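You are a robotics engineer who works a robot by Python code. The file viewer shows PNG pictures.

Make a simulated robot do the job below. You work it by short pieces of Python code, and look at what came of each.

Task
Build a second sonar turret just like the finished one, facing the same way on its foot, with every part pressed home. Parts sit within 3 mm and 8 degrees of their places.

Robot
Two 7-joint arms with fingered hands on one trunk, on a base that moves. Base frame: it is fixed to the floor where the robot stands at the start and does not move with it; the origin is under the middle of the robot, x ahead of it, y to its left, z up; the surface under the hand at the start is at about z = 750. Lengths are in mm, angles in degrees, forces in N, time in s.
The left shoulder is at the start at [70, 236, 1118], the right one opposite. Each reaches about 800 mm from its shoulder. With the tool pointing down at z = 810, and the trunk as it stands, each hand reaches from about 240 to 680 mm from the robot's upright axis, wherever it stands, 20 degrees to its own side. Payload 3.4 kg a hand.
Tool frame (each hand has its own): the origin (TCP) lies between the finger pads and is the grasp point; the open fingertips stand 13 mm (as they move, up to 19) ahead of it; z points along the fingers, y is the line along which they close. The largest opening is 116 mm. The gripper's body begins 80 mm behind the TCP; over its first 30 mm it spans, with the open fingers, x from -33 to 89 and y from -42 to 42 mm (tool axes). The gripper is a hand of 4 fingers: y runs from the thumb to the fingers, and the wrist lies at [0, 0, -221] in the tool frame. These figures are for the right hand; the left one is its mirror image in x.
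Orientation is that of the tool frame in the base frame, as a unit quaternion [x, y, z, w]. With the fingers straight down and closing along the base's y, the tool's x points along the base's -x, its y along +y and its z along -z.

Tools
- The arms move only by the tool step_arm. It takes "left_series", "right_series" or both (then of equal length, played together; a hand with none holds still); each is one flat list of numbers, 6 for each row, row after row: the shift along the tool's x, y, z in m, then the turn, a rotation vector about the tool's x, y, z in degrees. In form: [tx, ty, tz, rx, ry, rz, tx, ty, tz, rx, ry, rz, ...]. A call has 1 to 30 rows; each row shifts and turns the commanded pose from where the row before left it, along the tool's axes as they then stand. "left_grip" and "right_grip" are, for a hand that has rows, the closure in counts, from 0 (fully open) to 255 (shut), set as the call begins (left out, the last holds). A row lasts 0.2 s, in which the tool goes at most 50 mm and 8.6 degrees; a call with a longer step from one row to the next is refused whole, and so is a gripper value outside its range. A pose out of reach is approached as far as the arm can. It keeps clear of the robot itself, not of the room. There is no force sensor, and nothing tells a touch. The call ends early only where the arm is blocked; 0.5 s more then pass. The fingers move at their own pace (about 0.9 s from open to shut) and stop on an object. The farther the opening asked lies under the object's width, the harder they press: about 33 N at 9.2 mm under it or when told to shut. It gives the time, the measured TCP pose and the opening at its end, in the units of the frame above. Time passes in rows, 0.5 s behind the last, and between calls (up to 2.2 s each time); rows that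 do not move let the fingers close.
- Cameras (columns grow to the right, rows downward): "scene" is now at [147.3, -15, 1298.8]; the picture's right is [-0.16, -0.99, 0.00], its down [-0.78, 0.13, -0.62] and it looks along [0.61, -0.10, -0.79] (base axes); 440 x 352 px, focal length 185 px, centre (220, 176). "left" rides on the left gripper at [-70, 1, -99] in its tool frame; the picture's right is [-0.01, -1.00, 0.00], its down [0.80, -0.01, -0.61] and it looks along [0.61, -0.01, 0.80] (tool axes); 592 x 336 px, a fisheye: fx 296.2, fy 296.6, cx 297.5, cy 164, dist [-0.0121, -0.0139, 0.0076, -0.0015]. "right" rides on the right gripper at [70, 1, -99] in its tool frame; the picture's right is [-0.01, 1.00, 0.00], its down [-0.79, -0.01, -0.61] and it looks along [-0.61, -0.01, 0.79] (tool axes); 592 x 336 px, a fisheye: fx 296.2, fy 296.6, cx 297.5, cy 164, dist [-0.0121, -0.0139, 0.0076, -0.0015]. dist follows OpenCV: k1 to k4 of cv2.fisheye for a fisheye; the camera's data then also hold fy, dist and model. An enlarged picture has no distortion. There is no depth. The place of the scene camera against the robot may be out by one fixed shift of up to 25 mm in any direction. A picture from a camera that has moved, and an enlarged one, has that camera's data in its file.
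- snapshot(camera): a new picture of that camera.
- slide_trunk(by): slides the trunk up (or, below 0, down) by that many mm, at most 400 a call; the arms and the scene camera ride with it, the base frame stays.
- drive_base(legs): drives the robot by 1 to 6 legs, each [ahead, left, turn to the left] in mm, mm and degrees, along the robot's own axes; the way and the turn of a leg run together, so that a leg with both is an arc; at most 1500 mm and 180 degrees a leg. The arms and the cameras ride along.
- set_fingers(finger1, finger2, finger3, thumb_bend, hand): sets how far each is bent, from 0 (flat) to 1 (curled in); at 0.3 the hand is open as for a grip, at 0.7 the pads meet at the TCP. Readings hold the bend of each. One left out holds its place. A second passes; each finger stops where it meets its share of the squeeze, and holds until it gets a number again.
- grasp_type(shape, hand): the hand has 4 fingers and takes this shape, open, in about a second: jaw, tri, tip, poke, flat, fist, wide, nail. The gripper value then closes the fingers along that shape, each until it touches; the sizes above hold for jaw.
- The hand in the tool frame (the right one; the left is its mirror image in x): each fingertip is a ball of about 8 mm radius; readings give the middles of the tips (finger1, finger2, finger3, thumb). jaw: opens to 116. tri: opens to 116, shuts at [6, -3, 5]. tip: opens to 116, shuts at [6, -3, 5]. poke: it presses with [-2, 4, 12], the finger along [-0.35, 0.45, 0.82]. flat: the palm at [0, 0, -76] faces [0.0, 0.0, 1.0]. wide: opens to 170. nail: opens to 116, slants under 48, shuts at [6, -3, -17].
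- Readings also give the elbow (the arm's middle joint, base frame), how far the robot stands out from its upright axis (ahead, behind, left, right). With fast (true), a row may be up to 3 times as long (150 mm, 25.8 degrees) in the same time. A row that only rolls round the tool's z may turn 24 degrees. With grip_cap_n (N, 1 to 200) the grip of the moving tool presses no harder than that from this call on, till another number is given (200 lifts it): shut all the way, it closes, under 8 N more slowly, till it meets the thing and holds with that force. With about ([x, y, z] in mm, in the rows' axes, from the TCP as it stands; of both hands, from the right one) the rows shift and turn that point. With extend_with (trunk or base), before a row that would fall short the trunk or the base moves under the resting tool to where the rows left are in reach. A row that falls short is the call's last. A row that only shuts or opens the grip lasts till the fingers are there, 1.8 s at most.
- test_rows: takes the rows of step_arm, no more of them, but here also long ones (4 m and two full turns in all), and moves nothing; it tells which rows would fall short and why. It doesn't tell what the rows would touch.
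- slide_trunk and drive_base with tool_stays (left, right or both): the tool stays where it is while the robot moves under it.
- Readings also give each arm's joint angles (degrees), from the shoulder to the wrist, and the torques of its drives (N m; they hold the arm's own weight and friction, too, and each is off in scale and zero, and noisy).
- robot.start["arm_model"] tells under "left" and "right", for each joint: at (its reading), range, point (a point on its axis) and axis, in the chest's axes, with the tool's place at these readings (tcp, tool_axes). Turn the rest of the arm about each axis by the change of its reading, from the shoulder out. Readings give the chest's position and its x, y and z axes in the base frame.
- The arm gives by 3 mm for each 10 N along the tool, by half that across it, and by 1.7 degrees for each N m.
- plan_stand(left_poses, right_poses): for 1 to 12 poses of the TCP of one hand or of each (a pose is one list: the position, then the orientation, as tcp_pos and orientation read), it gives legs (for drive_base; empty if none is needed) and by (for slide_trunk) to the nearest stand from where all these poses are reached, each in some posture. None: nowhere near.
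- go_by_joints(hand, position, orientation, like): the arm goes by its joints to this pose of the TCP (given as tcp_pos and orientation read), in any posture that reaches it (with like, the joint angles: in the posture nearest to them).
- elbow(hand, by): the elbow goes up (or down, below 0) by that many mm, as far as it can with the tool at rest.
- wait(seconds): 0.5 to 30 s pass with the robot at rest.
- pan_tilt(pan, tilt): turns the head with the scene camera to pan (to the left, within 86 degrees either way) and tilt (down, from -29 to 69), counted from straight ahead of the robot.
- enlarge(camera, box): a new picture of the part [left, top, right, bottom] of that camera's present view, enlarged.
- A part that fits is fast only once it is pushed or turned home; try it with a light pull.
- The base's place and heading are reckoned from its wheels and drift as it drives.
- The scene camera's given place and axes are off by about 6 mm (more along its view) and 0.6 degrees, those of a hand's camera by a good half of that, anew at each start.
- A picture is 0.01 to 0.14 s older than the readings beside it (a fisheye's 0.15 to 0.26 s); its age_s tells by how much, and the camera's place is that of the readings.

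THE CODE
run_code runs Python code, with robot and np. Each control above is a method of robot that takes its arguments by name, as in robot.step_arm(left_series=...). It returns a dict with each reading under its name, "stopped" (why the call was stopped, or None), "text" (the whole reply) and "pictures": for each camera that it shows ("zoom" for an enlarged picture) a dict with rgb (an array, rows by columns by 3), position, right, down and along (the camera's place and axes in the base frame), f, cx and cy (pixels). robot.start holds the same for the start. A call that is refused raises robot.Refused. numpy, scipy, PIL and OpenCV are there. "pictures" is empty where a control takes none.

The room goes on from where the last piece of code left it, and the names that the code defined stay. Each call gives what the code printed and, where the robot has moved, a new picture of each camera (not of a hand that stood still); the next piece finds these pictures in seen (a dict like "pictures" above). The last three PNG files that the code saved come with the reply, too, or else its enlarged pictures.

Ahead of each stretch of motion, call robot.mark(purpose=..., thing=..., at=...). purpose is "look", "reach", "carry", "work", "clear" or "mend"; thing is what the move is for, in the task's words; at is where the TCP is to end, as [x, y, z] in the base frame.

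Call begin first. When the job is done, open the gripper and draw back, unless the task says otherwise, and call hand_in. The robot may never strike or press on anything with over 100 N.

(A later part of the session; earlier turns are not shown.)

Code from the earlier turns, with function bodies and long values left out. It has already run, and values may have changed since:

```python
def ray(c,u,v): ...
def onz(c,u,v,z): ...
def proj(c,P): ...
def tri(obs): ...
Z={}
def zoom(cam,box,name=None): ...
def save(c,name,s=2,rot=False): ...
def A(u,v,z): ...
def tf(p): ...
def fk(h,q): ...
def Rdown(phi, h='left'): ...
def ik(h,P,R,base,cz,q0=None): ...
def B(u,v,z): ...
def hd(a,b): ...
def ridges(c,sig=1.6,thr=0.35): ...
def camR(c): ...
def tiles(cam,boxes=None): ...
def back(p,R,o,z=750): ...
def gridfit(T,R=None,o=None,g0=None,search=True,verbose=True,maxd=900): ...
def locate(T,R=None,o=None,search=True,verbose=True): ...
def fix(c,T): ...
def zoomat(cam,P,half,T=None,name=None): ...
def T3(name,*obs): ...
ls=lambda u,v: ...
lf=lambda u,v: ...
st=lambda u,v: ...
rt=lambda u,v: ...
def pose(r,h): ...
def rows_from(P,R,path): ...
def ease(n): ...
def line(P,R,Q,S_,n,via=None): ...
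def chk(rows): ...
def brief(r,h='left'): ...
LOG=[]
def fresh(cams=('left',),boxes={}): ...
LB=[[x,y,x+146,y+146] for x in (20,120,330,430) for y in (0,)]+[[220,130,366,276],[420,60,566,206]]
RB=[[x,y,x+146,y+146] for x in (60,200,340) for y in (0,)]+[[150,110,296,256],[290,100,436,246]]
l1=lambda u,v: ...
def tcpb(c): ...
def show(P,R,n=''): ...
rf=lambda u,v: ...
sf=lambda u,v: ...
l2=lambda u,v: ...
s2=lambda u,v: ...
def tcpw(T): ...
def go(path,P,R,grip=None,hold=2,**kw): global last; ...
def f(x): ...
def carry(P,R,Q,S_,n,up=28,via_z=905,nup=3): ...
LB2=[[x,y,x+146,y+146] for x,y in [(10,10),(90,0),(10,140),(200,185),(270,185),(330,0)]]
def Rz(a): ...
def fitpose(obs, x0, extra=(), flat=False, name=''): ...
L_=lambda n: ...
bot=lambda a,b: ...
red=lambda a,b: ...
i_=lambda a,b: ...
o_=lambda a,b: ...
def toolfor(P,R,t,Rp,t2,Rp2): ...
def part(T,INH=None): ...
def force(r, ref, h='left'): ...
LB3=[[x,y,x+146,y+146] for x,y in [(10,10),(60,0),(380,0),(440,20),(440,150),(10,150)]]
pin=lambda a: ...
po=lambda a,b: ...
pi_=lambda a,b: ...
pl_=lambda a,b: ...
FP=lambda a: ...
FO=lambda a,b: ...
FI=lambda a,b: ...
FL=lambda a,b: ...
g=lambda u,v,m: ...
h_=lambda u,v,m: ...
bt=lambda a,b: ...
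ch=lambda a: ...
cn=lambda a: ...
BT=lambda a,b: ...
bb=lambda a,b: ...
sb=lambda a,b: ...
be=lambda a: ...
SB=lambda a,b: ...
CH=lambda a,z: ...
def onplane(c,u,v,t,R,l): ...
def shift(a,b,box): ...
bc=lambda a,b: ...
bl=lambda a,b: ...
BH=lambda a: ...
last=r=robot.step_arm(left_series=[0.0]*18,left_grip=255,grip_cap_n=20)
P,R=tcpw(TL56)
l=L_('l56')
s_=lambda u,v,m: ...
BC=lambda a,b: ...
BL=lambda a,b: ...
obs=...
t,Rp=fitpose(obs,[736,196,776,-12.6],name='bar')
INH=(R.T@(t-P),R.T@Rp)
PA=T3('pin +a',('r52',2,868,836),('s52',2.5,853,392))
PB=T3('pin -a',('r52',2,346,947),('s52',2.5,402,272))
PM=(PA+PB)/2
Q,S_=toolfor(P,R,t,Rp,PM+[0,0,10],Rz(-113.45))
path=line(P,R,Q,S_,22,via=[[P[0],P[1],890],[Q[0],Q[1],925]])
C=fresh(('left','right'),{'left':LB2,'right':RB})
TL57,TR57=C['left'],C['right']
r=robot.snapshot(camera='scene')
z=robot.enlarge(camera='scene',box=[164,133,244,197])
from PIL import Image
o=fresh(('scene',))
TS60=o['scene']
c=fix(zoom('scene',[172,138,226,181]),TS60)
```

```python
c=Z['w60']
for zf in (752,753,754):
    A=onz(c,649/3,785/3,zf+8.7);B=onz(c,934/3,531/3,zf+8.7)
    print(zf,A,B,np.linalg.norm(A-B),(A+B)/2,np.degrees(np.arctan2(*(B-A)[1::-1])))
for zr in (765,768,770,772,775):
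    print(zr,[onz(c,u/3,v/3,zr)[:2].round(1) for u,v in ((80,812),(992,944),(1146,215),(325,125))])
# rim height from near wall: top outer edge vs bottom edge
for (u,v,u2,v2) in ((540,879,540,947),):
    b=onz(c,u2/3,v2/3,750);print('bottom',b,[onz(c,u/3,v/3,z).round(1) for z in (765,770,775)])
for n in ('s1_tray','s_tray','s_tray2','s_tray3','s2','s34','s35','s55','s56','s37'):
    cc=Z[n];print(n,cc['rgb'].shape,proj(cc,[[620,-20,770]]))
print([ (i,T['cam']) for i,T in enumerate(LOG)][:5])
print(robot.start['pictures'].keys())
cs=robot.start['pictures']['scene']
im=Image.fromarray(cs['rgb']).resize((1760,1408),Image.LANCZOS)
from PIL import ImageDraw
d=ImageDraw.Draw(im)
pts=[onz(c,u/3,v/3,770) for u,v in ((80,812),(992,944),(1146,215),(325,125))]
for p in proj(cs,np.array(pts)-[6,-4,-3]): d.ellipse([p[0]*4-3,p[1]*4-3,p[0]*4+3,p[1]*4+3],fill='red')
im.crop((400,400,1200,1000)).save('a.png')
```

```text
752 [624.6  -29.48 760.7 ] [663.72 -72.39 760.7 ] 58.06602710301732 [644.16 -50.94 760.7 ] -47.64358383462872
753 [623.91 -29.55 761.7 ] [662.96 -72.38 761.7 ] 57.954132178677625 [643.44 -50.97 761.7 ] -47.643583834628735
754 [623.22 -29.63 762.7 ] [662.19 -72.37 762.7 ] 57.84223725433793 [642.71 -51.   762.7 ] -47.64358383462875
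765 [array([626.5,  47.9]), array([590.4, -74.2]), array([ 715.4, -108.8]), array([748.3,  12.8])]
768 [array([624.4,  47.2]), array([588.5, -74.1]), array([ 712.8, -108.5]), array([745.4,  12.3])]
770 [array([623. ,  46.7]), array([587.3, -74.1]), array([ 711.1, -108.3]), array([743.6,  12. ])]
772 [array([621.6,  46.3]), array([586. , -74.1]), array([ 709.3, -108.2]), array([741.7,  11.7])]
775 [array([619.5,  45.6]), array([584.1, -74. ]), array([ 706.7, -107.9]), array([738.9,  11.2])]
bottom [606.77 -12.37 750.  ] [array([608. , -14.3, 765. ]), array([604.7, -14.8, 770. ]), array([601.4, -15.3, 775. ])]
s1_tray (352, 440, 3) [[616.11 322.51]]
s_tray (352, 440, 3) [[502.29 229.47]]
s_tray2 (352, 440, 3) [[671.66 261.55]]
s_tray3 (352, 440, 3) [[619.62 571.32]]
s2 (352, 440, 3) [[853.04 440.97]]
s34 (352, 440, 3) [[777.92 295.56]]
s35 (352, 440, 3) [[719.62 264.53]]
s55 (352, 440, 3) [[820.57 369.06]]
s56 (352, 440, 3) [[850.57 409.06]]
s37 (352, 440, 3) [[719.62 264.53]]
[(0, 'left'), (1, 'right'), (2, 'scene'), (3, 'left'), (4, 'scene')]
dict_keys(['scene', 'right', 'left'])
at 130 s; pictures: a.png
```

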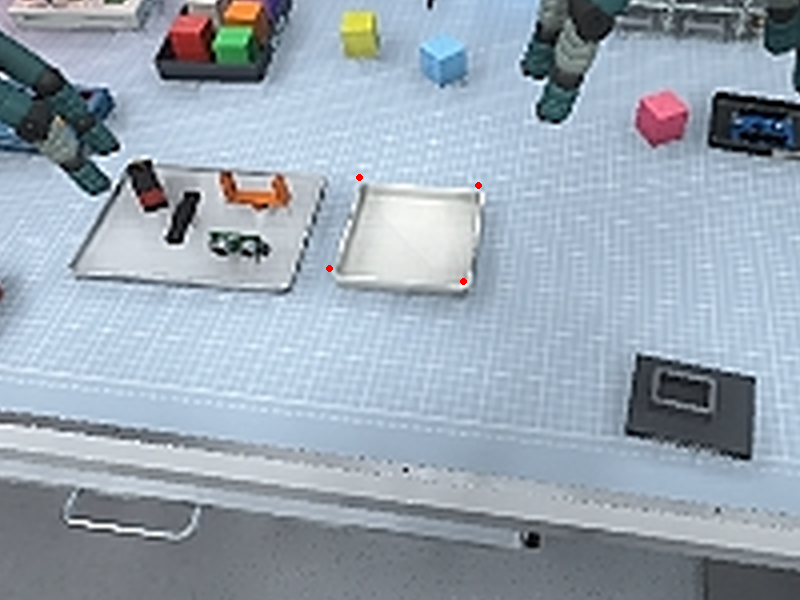

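```python
ims=[Image.fromarray(Z[n]['rgb']) for n in ('l53','l55','l56','l57')]
print([i.size for i in ims])
W=Image.new('RGB',(1400,1400))
for k,i in enumerate(ims): W.paste(i.resize((700,700),Image.LANCZOS),((k%2)*700,(k//2)*700))
W.save('a.png')
for T in LOG[-10:]:
    r=T['read']
    if T['cam']=='left':
        print(r['time'],tcpw(T)[0],r['left_opening'],r['left_fingertips'],r['left_bend'])
s=robot.snapshot(camera='right')
c=zoomat('right',[440,-239,865],60,TR57);save(c,'b.png',3,rot=True)
```

```text
[(592, 592), (592, 592), (592, 592), (592, 592)]
118.1 [737.3  195.99 794.14] 35.6 [[-19.0, 26.3, 3.8], [18.9, 25.4, 4.2], [18.9, -25.4, 3.7], [-19.6, -25.3, 3.7]] [0.58, 0.58, 0.58, 0.58]
119.6 [736.38 195.21 769.76] 30.0 [[-18.9, 22.3, 4.9], [18.5, 23.0, 4.7], [18.9, -23.1, 4.4], [-18.5, -22.9, 5.2]] [0.59, 0.6, 0.6, 0.6]
120.7 [736.31 195.79 766.8 ] 30.5 [[-18.9, 22.3, 4.9], [18.4, 23.4, 3.7], [18.9, -23.1, 4.4], [-18.5, -22.9, 5.2]] [0.59, 0.6, 0.6, 0.6]
121.8 [736.5  195.55 766.87] 8.4 [[-19.1, 15.4, 5.5], [19.1, 14.1, 4.9], [19.2, -14.2, 4.8], [-19.1, -12.1, 5.8]] [0.65, 0.65, 0.66, 0.68]
124.0 [735.62 194.96 788.91] 9.3 [[-19.8, 13.9, 5.0], [19.2, 12.6, 3.8], [19.2, -11.3, 4.0], [-19.2, -10.5, 3.4]] [0.66, 0.67, 0.68, 0.68]
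129.6 [ 439.23 -238.79  870.61] 0.0 [[-19.0, 6.6, 4.1], [19.0, 5.8, 4.4], [19.7, -4.6, 3.9], [-18.9, -4.4, 3.6]] [0.71, 0.71, 0.72, 0.7]
at 130 s; pictures: a.png, b.png
```

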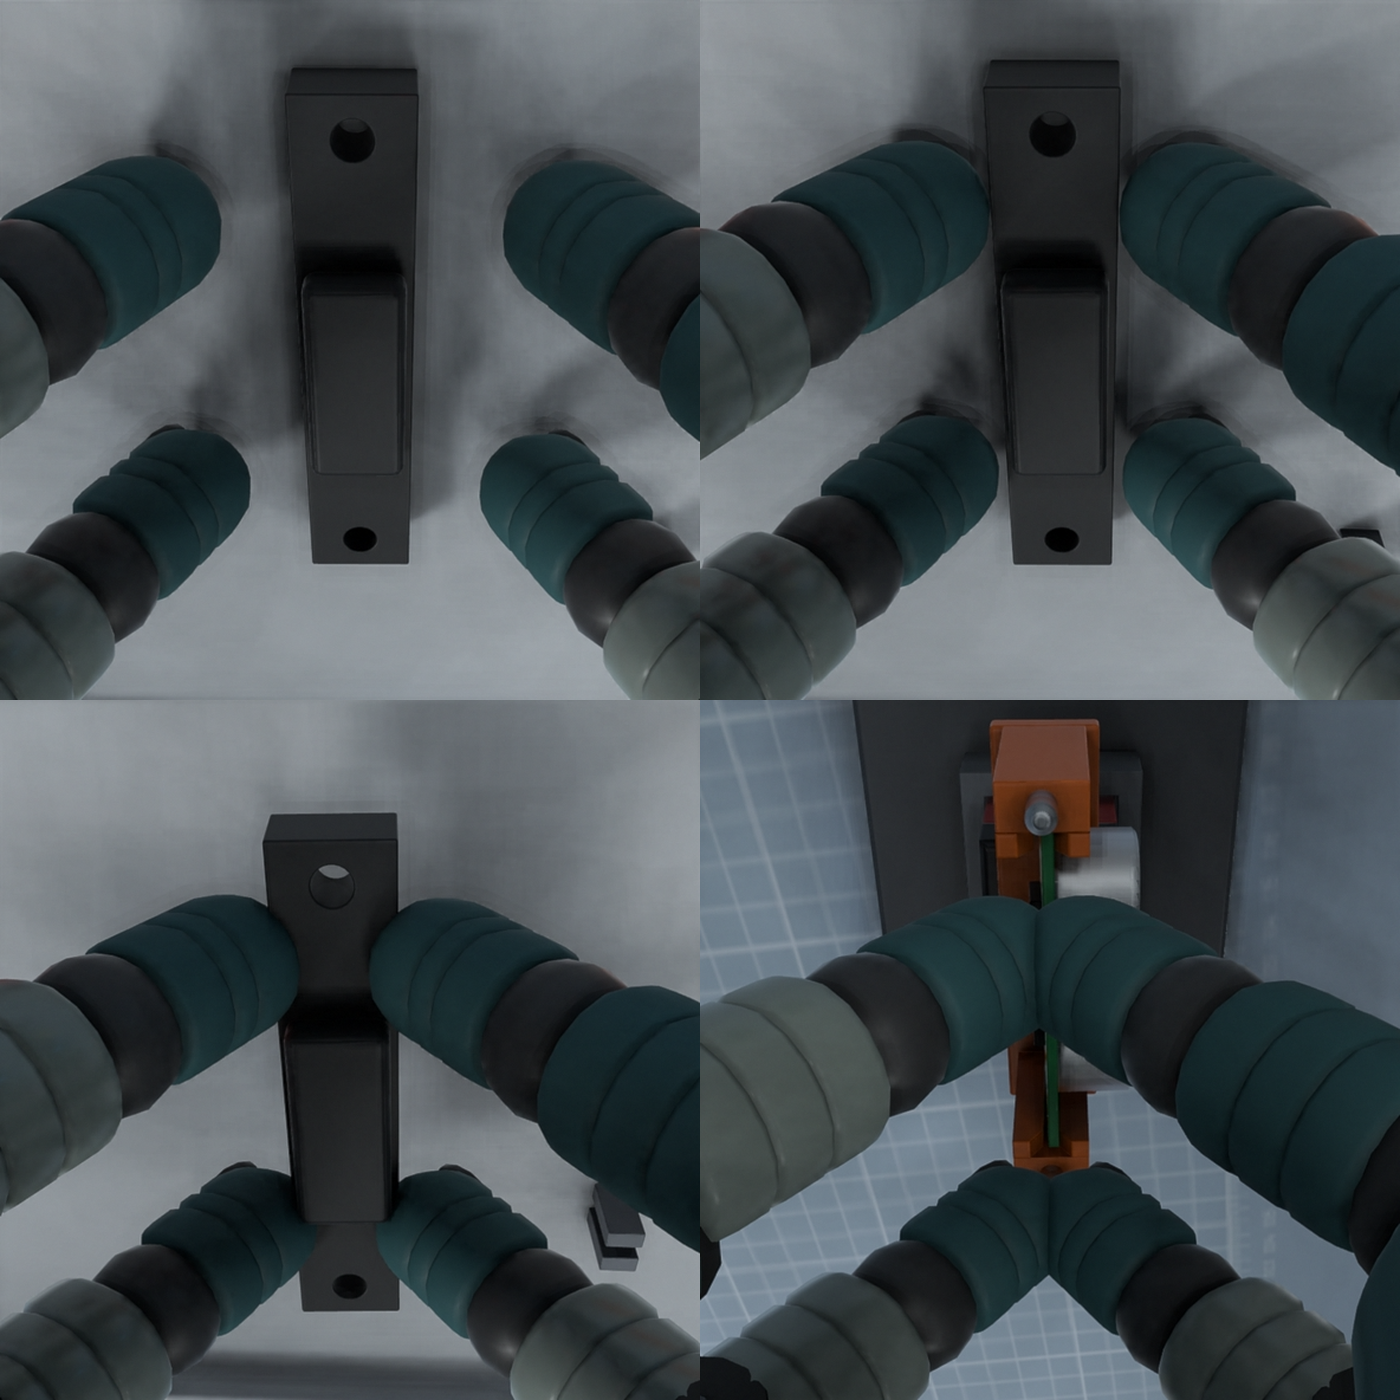

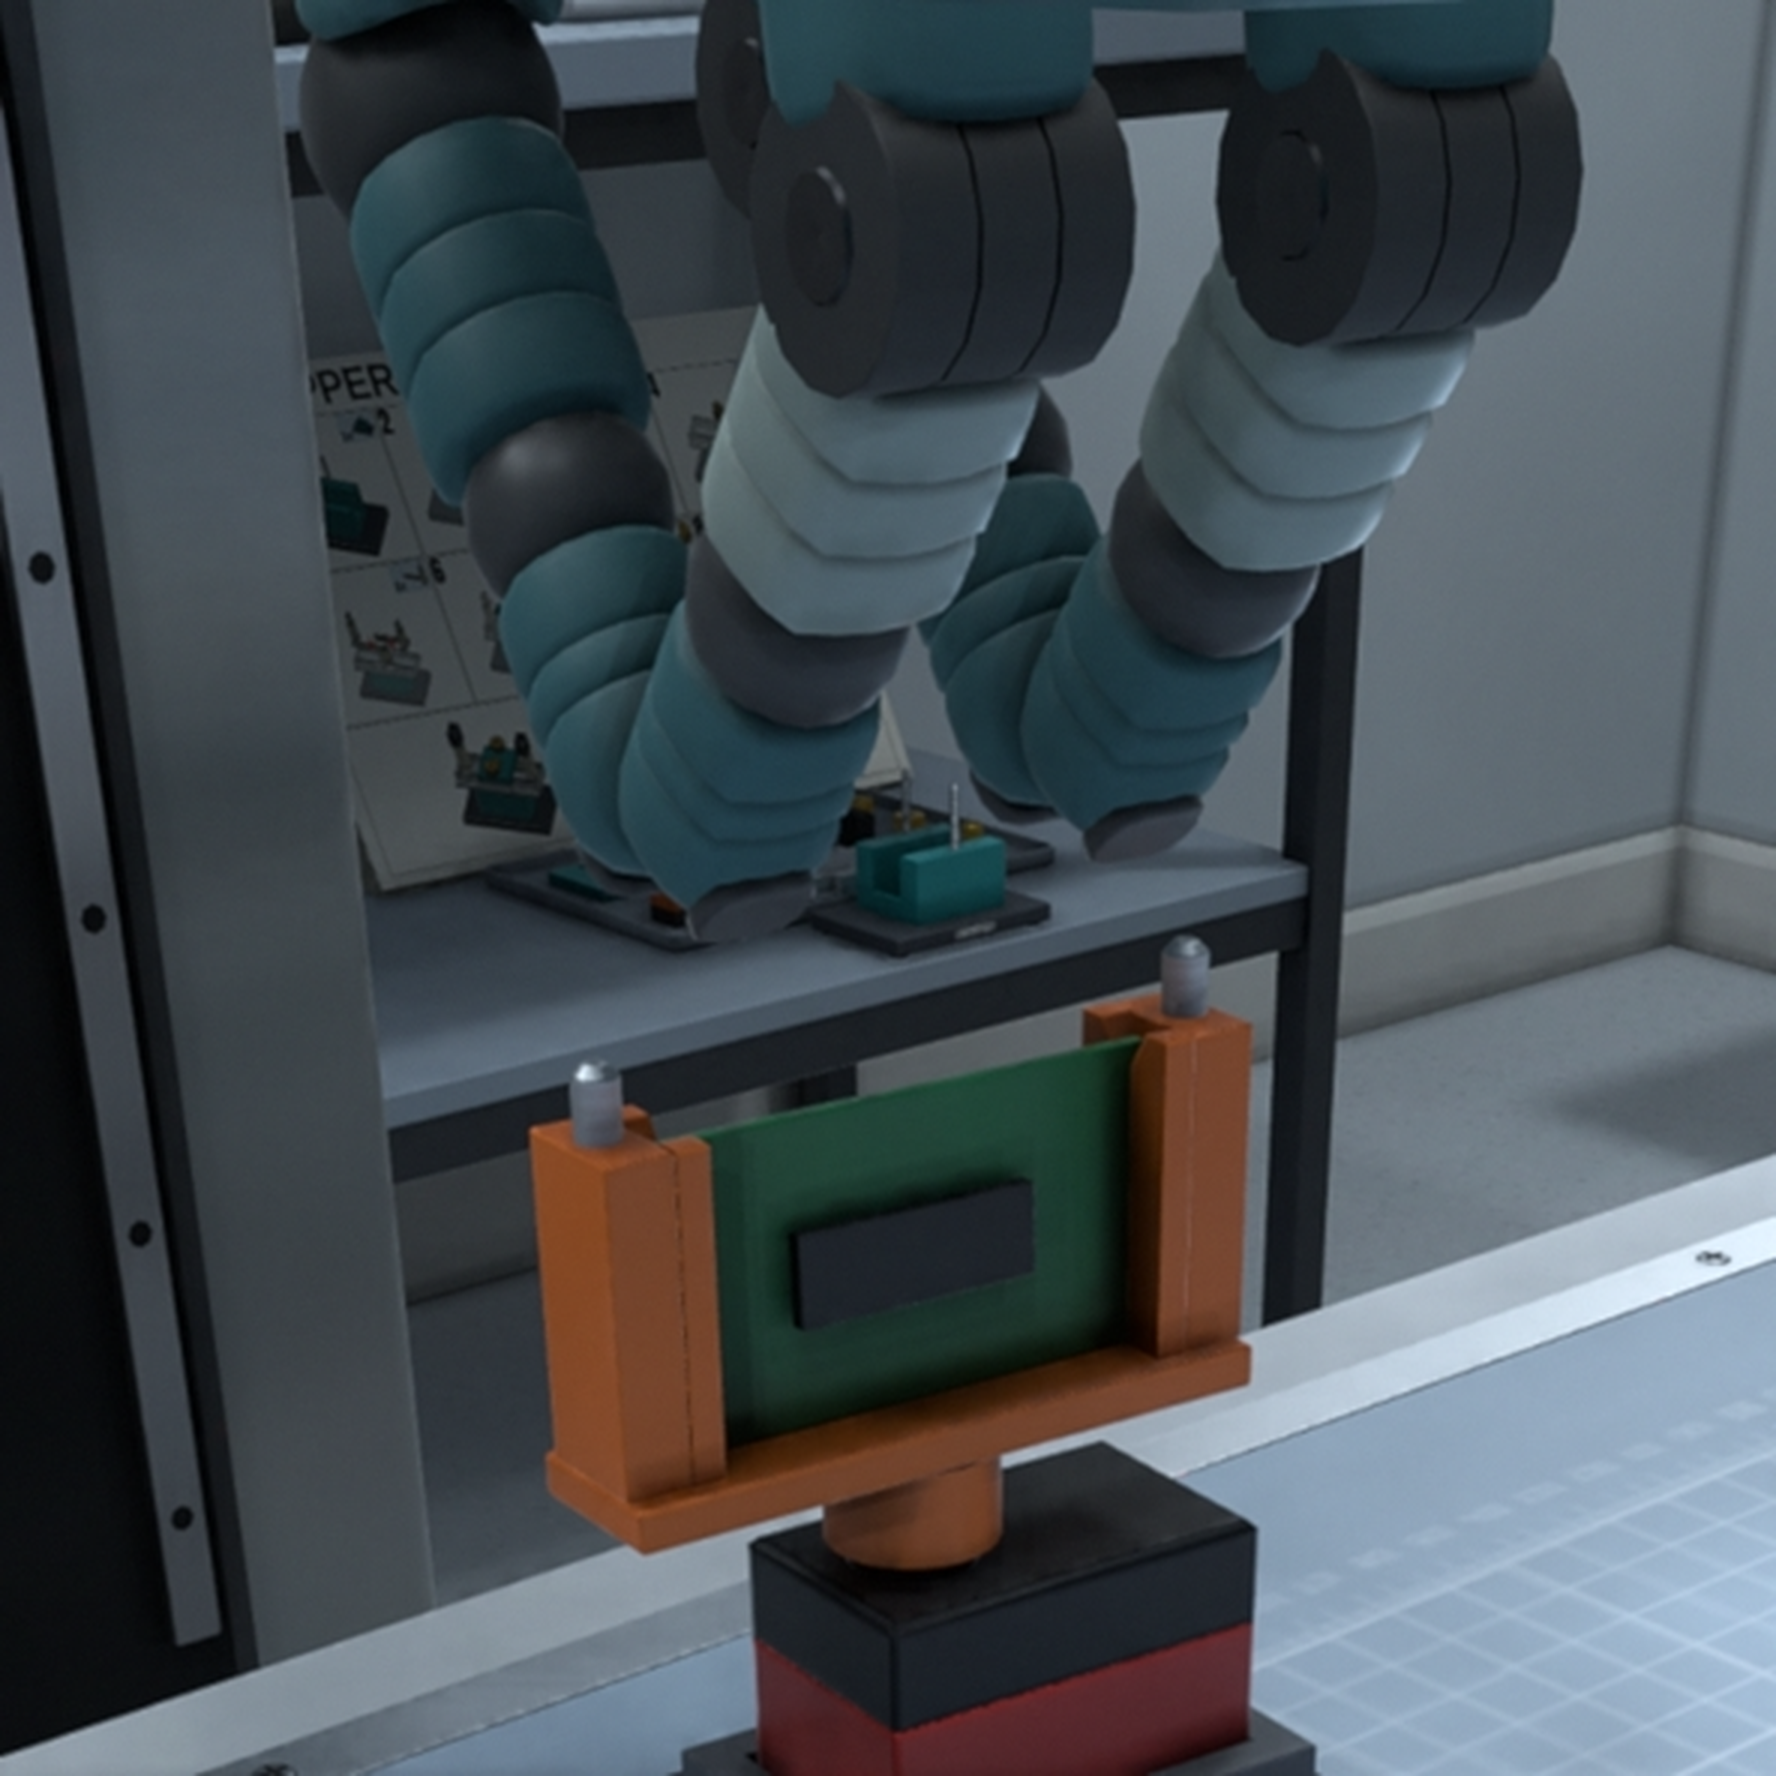

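```python
P,R=tcpw(TL57);show(P,R)
print(R)
def onplane(c,u,v,xt):
    o,d=ray(c,u,v);n=R[:,0];s=((P+n*xt-o)@n)/(d@n);return R.T@(o+s*d-P)
c=zoomat('right',[440,-239,865],60,TR57)
N=c['rgb'].shape[0]*3
print('cam in tool',R.T@(c['position']-P))
for nm,(u,v) in dict(dipfar=(568,510),pipfar=(430,100),dipnear=(795,620),pipnear=(930,240),nail=(695,940)).items():
    print(nm,onplane(c,(N-u)/3,(N-v)/3,-19))
s=robot.snapshot(camera='left')
cl=fix(s['pictures']['left'],TL57)
# overlay a capsule model on the right picture
im=Image.fromarray(c['rgb']).resize((N,N),Image.LANCZOS);d=ImageDraw.Draw(im)
tips=np.array(last['left_fingertips'])
for t in tips:
    X=P+R@t;p=proj(c,X)[0]*3;rr=8/np.dot(X-c['position'],c['along'])*c['f']*3
    d.ellipse([p[0]-rr,p[1]-rr,p[0]+rr,p[1]+rr],outline='red',width=3)
im.rotate(180).save('a.png')
```

```text
[ 439.23 -238.79  870.61] phi -114.20 tilt xy (deg) [-0.85  0.52]
[[ 0.41  0.91 -0.01]
 [ 0.91 -0.41  0.01]
 [ 0.   -0.02 -1.  ]]
cam in tool [-163.68  252.35  -68.29]
dipfar [-19.   -15.95 -12.6 ]
pipfar [-19.   -33.71 -37.48]
dipnear [-19.    16.63 -10.64]
pipnear [-19.    34.1  -35.58]
nail [-19.     0.5   14.96]
at 130 s; pictures: a.png
```

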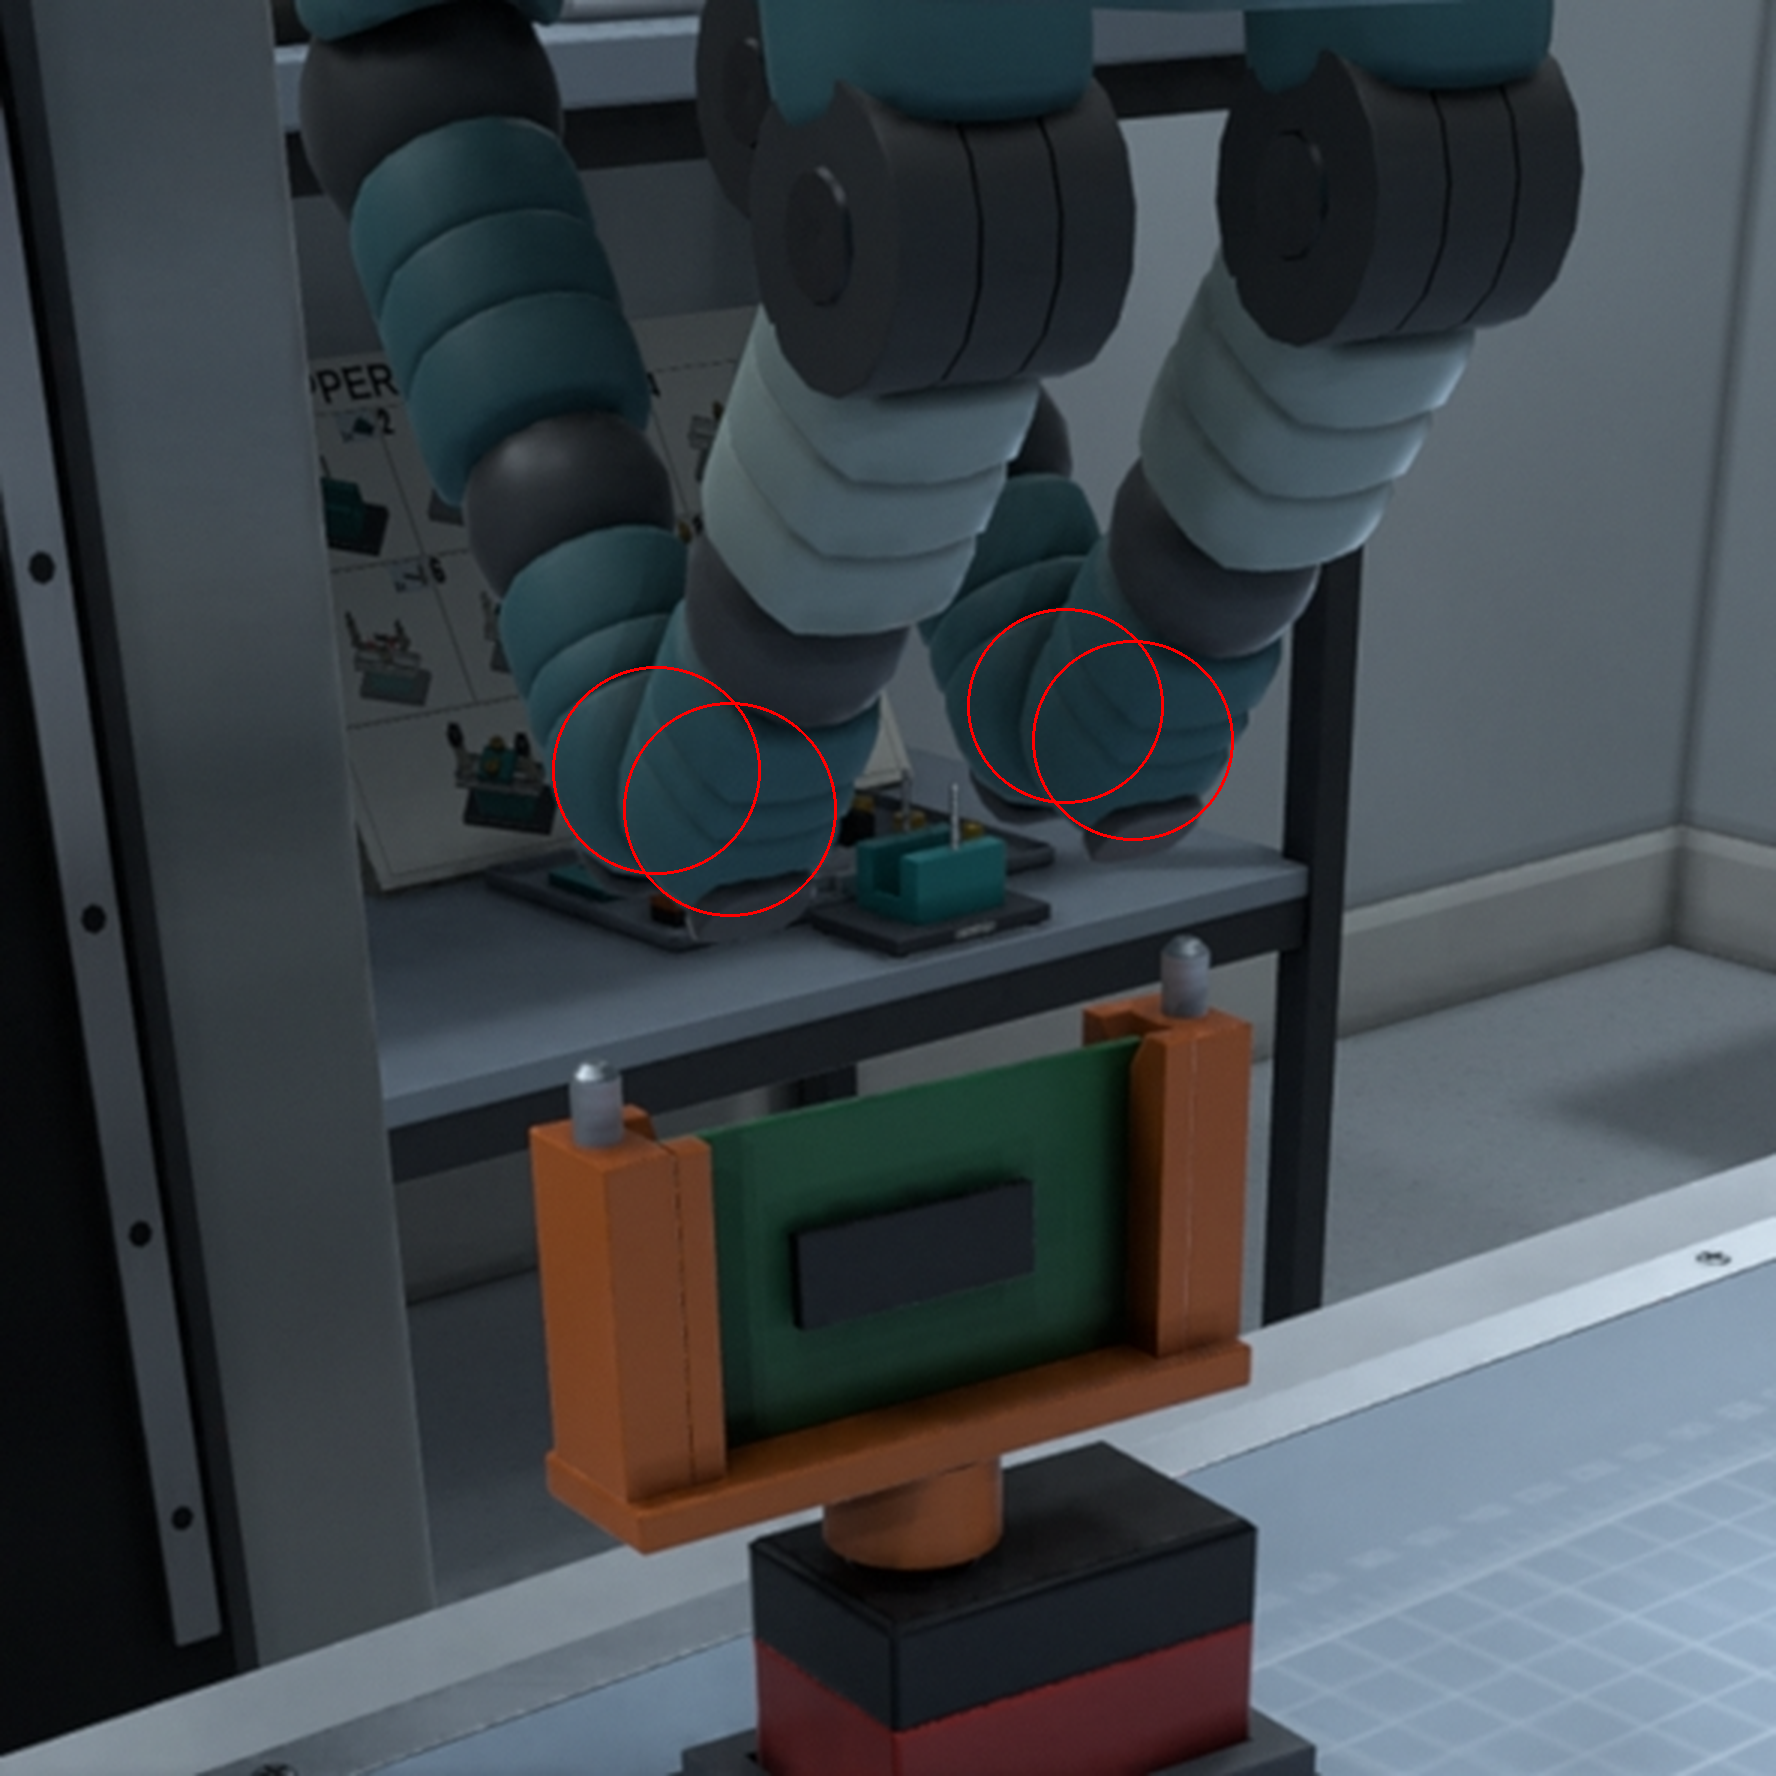

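```python
c=Z['w60'];ZR=768
rim=lambda u,v:onz(c,u/3,v/3,ZR)
NW=(rim(130,817),rim(945,925));RW=(rim(1133,250),rim(1003,895))   # inner top edges
def segd(p,q,a,b):
    s=np.linspace(0,1,41)[:,None];X=p+(q-p)*s;u=(b-a)/np.linalg.norm(b-a);D=X-a;D=D-np.outer(D@u,u);return np.linalg.norm(D,axis=1).min()
def clear(Pt,phi,half,lean=33):
    a=np.array([np.cos(np.radians(phi)),np.sin(np.radians(phi)),0]);l=np.cross([0,0,1],a);out=[]
    for sa in (1,-1):
        t=Pt+a*19*sa-l*half+[0,0,-4.5];q=t+40*(-l*np.sin(np.radians(lean))+[0,0,np.cos(np.radians(lean))])
        out.append(min(segd(t,q,*W_) for W_ in (NW,RW))-8.7)
    return np.round(out,1)
BW=np.array([643.44,-50.97,753.]);ph=-47.64
a=np.array([np.cos(np.radians(ph)),np.sin(np.radians(ph)),0]);l=np.cross([0,0,1],a)
for s in (0,4,6,8,10):
    print(s,[ (dz,clear(BW-a*s+l*lo+[0,0,12.7+dz],ph,19)) for dz,lo in ((12,1.5),(8,2),(4,2.5),(0,4))])
```

```text
0 [(12, array([ 4.1, 11.2])), (8, array([ 2.6, 10.1])), (4, array([1. , 9.1])), (0, array([0.2, 8.5]))]
4 [(12, array([6., 8.])), (8, array([4.5, 6.9])), (4, array([2.9, 5.9])), (0, array([2.1, 5.3]))]
6 [(12, array([6.9, 6.4])), (8, array([5.4, 5.3])), (4, array([3.9, 4.3])), (0, array([3. , 3.7]))]
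8 [(12, array([7.9, 4.8])), (8, array([6.3, 3.7])), (4, array([4.8, 2.7])), (0, array([4. , 2.1]))]
10 [(12, array([8.8, 3.3])), (8, array([7.3, 2.1])), (4, array([5.7, 1.1])), (0, array([4.9, 0.5]))]
at 130 s; pictures: none, as the robot has not moved
```

```python
P,R=tcpw(TL57)
Q=BW-a*6+l*1.5+[0,0,12.7+22]
S_=Rdown(ph)
path=line(P,R,Q,S_,17,via=[P+[40,35,22],Q+[-5,-5,75]])
rows=rows_from(P,R,path);print(chk(rows),Q)
print(robot.test_rows(left_series=rows)['text'])
```

```text
(17, np.float64(29.8), np.float64(5.2)) [640.51 -45.53 787.7 ]
every row is in reach
left fingertips at the last pose, as now bent (base frame): [[657.0, -57.0, 782.0], [631.0, -30.0, 783.0], [624.0, -36.0, 783.0], [650.0, -64.0, 783.0]]
at 130 s; pictures: scene
```

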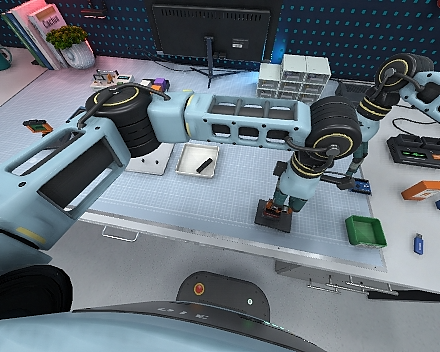

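```python
robot.mark(purpose='mend',thing='top bar that dropped into the white tray',at=[float(x) for x in Q.round()])
go(path,P,R,grip=204)
s=robot.snapshot(camera='left');save(s['pictures']['left'],'a.png',2)
```

```text
left t 133.5 stopped None tcp [640.9 -46.9 786. ] phi -47.54 z [  -0.42   -0.47 -100.  ] open 23.6 
  tips [[-19.3, 21.0, 4.8], [19.4, 19.3, 5.3], [19.0, -19.7, 4.5], [-18.2, -18.6, 3.4]] bend [0.62, 0.62, 0.62, 0.62] 
  q [72.6, 37.8, -85.1, 92.4, -103.8, 84.4, -64.7] tq [11.69, 0.71, 5.52, 1.47, -0.06, -0.14, -0.03] chest [128.3, -36.0, 1111.7]
at 134 s; pictures: scene, left, a.png
```

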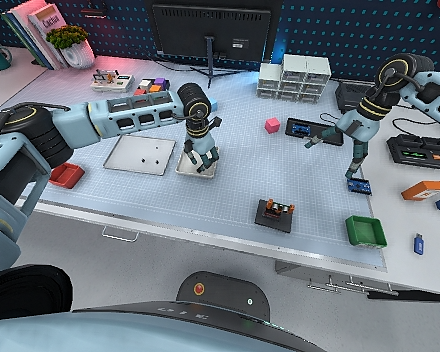

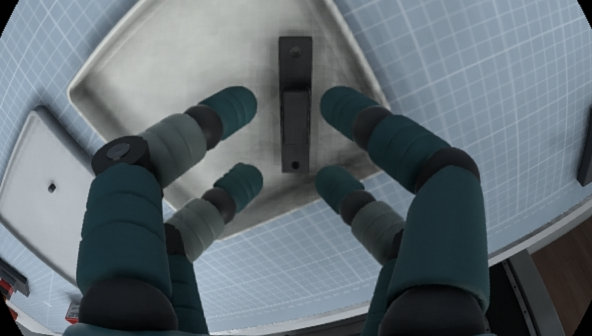

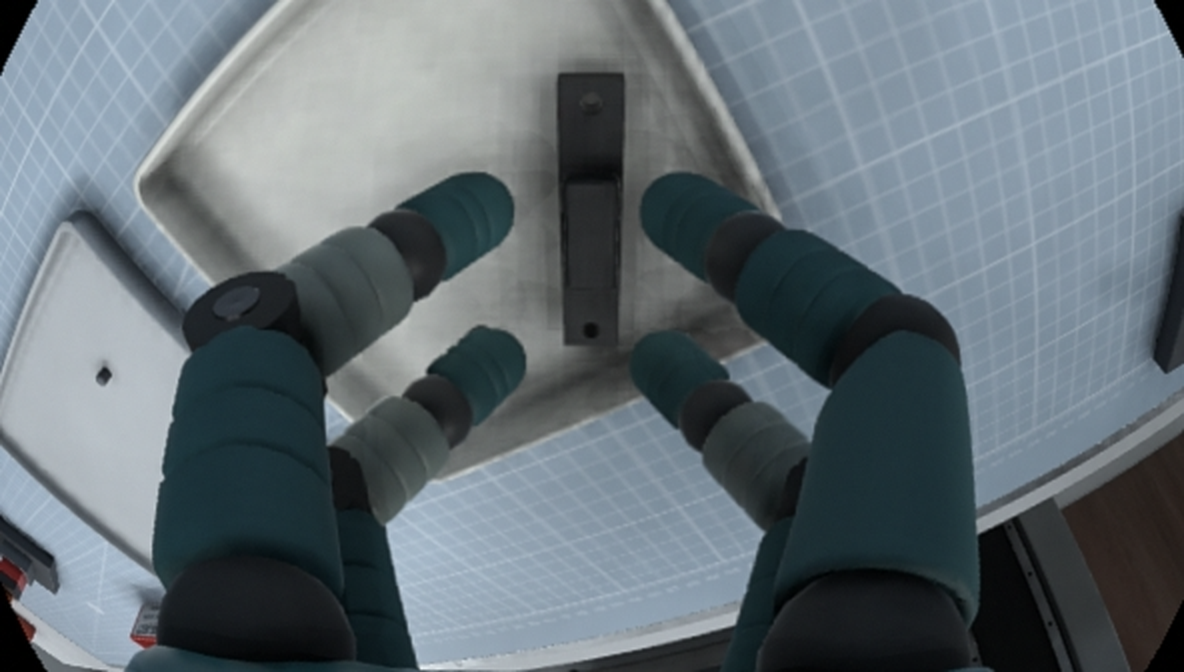

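```python
LB4=[[380,0,526,146],[440,20,586,166],[440,120,586,266],[215,190,361,336],[5,0,151,146]]
o=fresh(('left',),{'left':LB4});TL61=o['left'];P,R=tcpw(TL61);show(P,R)
c=fix(zoom('left',[210,20,380,190]),TL61);Z['l61']=c
im=(255*(c['rgb']/255.)**.6).astype(np.uint8);save(im,'a.png',2)
```

```text
left n 12000 shift [-0.02 -0.04  0.02] rot [-0.   -0.    0.01] mad 0.155 inl 0.94 major [(0, 1.69), (0, 1.56)]
   world-given [-4.47  1.5  -5.34] [ 0.03 -0.33 -0.18]
 [640.89 -45.25 786.09] phi -47.82 tilt xy (deg) [-0.23 -0.07]
at 134 s; pictures: a.png
```

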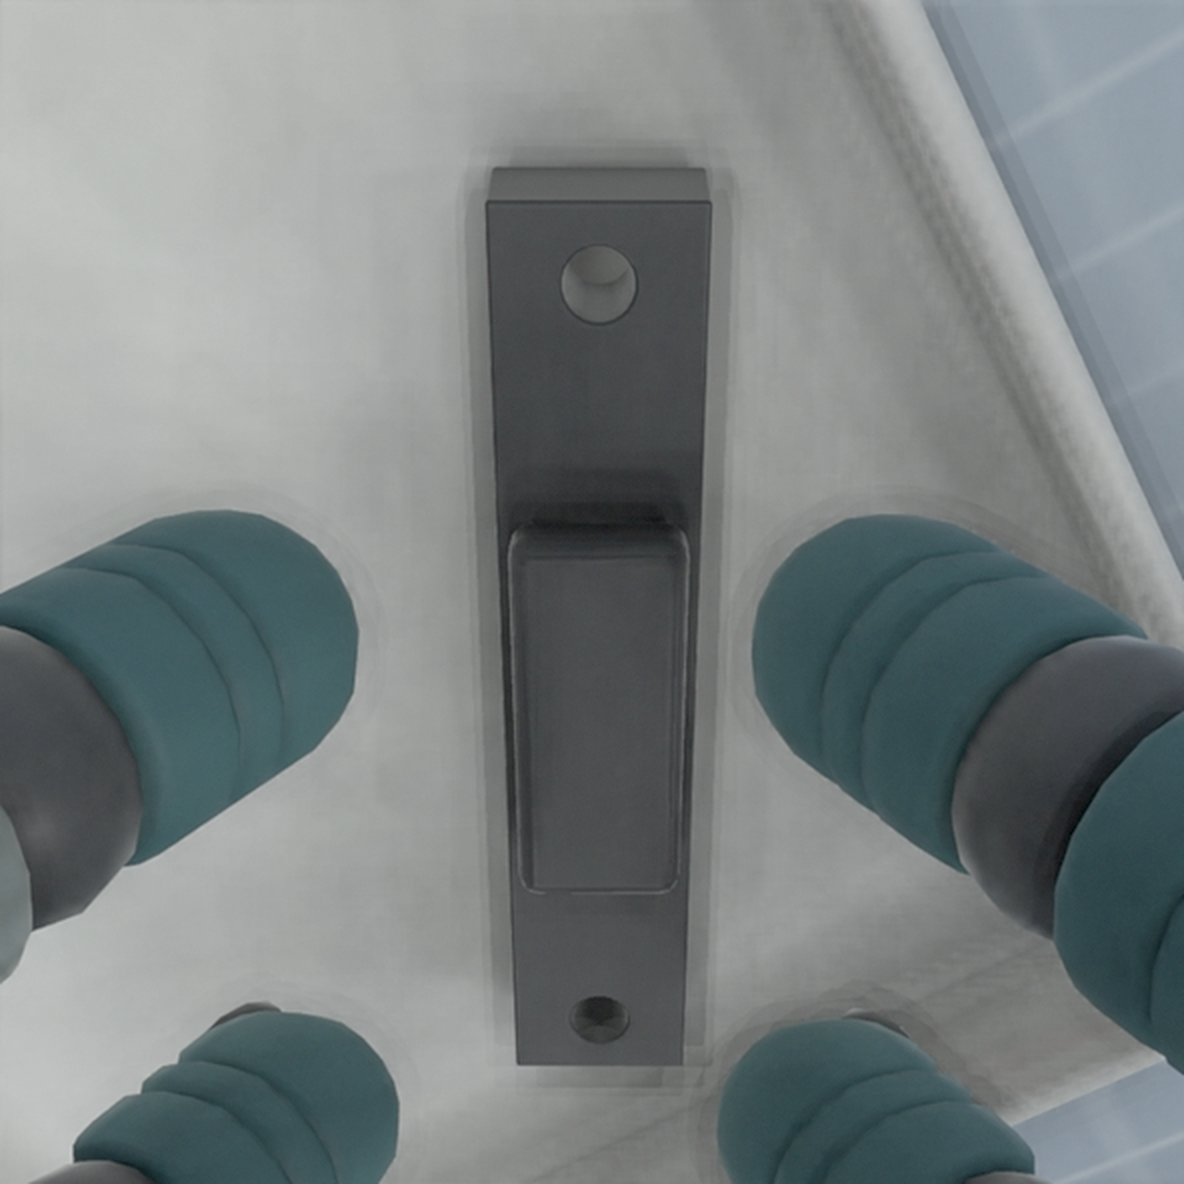

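```python
L=L_('l61')
obs=[L(599,285,BH(1)),L(599,1019,BH(-1)),L(486,202,BC(1,1)),L(712,202,BC(1,-1)),L(517,1065,BC(-1,1)),L(683,1065,BC(-1,-1)),L(492,168,BL(1,1)),L(706,168,BL(1,-1))]
t,Rb=fitpose(obs,[643,-51,753,-47.6],flat=True,name='left only')
obs2=obs+[('w60',3,649,785,BH(-1)),('w60',3,934,531,BH(1)),('w60',3,923,486,BC(1,1)),('w60',3,992,535,BC(1,-1)),('w60',3,590,779,BC(-1,1)),('w60',3,663,835,BC(-1,-1))]
t2,Rb2=fitpose(obs2,[643,-51,753,-47.6],flat=True,name='both')
print('tcp in bar frame',Rb.T@(P-t))
# inner edges of the fingers at the tips' height
for u,v in ((358,635),(753,655),(399,1105),(718,1130)):
    print(Rb.T@(onz(c,u/2,v/2,P[2]-4.5)-t))
```

```text
left only pos [642.71 -51.13 754.29] yaw -47.51 up xy(deg) [0. 0.] extra [] 
   err [0.07 0.06 0.04 0.02 0.01 0.05 0.06 0.07]
both pos [642.65 -51.09 754.12] yaw -47.50 up xy(deg) [0. 0.] extra [] 
   err [0.05 0.1  0.02 0.02 0.06 0.05 0.09 0.09 0.1  0.15 0.21 0.18 0.24 0.32]
tcp in bar frame [-5.56  2.63 31.8 ]
[13.95 14.29 27.3 ]
[12.69 -9.29 27.3 ]
[-22.56  14.3   27.3 ]
[-24.9   -8.62  27.3 ]
at 134 s; pictures: none, as the robot has not moved
```

```python
ref61=last
tb=t2.copy();ph=-47.5
a=Rb2[:,0];l=Rb2[:,1]
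S_=Rdown(ph)
Q=tb-a*5.7+l*3.6+[0,0,11.7]
path=line(P,R,Q,S_,6,via=[tb-a*5.6+l*2.4+[0,0,17]])
robot.mark(purpose='mend',thing='top bar, grip it again',at=[float(x) for x in Q.round()])
go(path,P,R)
force(last,ref61)
o=fresh(('left',),{'left':LB4});TL62=o['left'];P,R=tcpw(TL62);show(P,R);print(Rb2.T@(P-tb))
c=fix(zoom('left',[190,20,400,230]),TL62);Z['l62']=c
im=(255*(c['rgb']/255.)**.6).astype(np.uint8);save(im,'a.png',2)
```

```text
left t 135.4 stopped None tcp [640.4 -46.  767. ] phi -47.29 z [   0.55   -0.24 -100.  ] open 23.9 
  tips [[-19.3, 21.0, 4.8], [19.4, 19.3, 5.3], [19.0, -19.7, 4.5], [-18.2, -18.6, 3.4]] bend [0.62, 0.62, 0.62, 0.62] 
  q [70.9, 37.3, -86.1, 91.1, -105.6, 82.3, -64.5] tq [11.23, 1.24, 5.1, 1.07, 0.04, -0.04, -0.08] chest [127.9, -36.0, 1111.7]
force on tool ~ [-0.24 -0.88  1.  ]
left n 12000 shift [-0.02 -0.02 -0.01] rot [ 0. -0. -0.] mad 0.156 inl 0.95 major [(0, 1.72), (0, 1.53)]
   world-given [-4.44  0.26 -5.29] [-0.03 -0.39 -0.04]
 [641.4  -45.   766.84] phi -47.14 tilt xy (deg) [ 0.23 -0.02]
[-5.34  3.19 12.72]
at 135 s; pictures: scene, left, a.png
```

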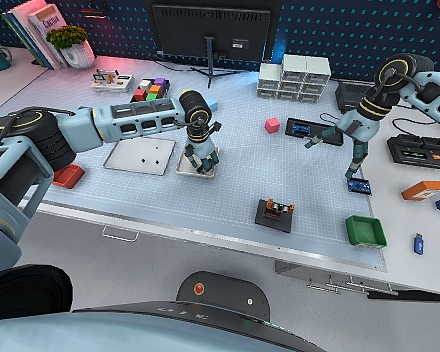

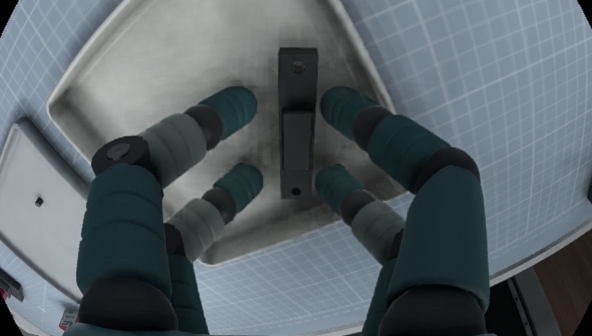

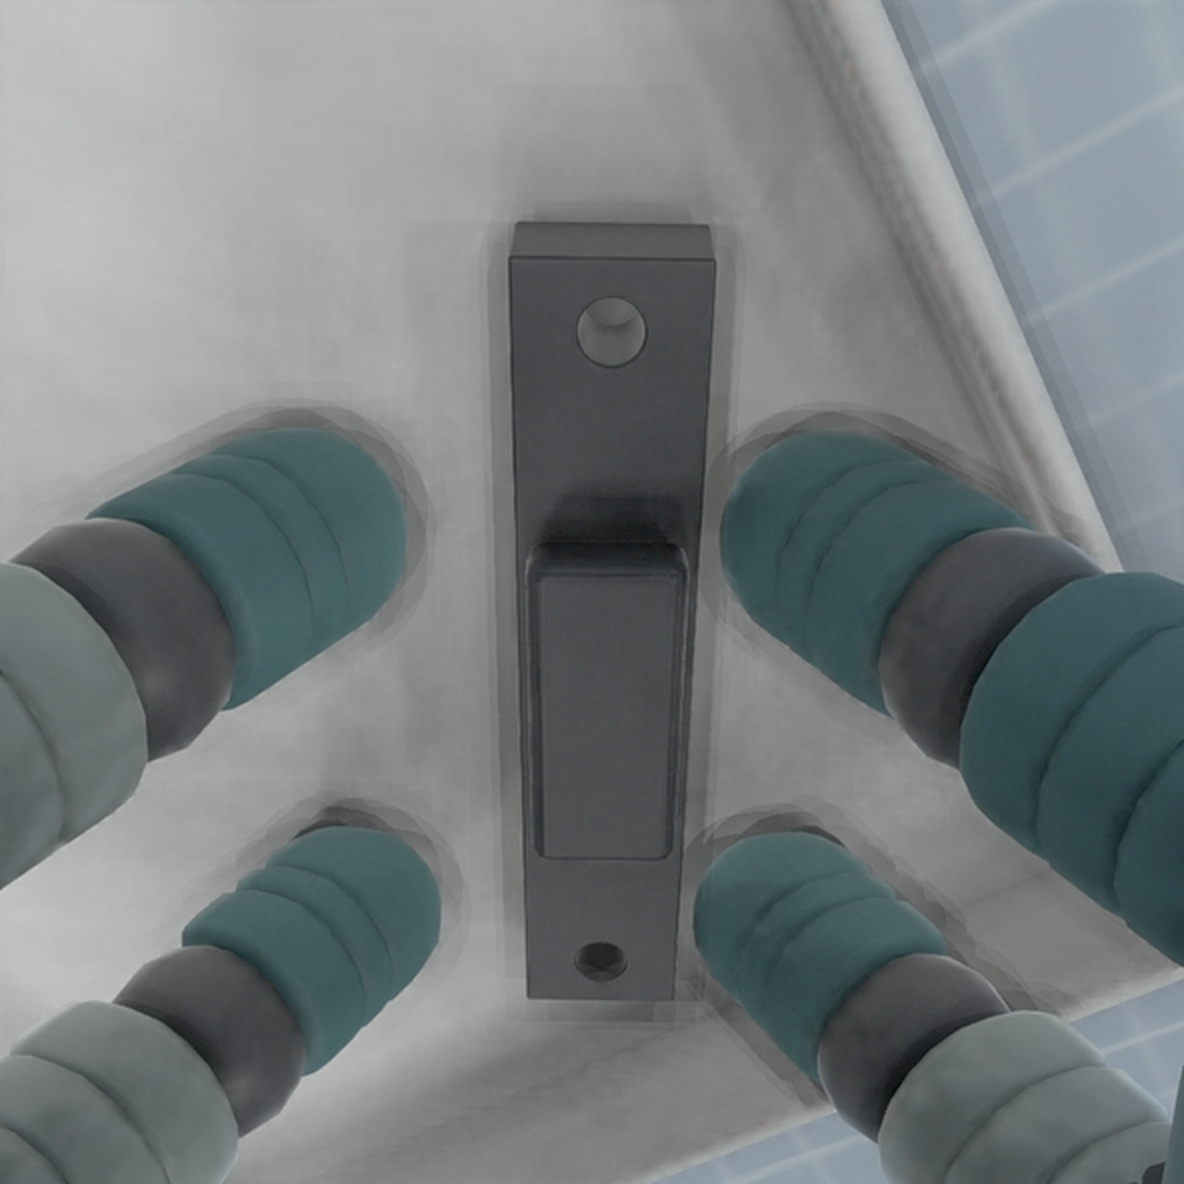

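```python
last=robot.step_arm(left_series=[0,0,0.0012,0,0,0]+[0.0]*6*5,left_grip=255,grip_cap_n=5);brief(last)
force(last,ref61)
o=fresh(('left',),{'left':LB4});TL63=o['left'];P,R=tcpw(TL63);show(P,R);print(Rb2.T@(P-tb))
c=fix(zoom('left',[190,20,400,230]),TL63);Z['l63']=c
im=(255*(c['rgb']/255.)**.6).astype(np.uint8);save(im,'a.png',2)
```

```text
left t 136.7 stopped None tcp [641.6 -44.2 767.2] phi -47.29 z [   0.55   -0.24 -100.  ] open 12.3 
  tips [[-19.1, 12.8, 3.4], [19.0, 13.5, 3.9], [18.8, -12.8, 3.4], [-19.2, -12.4, 4.5]] bend [0.67, 0.67, 0.67, 0.66] 
  q [70.9, 37.3, -86.1, 91.1, -105.6, 82.2, -64.6] tq [9.29, 0.46, 4.35, 1.16, 0.23, -0.1, -0.09] chest [127.5, -35.6, 1112.5]
force on tool ~ [0.51 0.57 4.87]
left n 12000 shift [ 0.    0.   -0.01] rot [-0.  0.  0.] mad 0.157 inl 0.95 major [(0, 1.68), (0, 1.45)]
   world-given [-4.52 -0.08 -5.88] [-0.06 -0.41 -0.02]
 [641.96 -44.2  766.5 ] phi -47.12 tilt xy (deg) [0.33 0.02]
[-5.55  4.14 12.38]
at 137 s; pictures: scene, left, a.png
```

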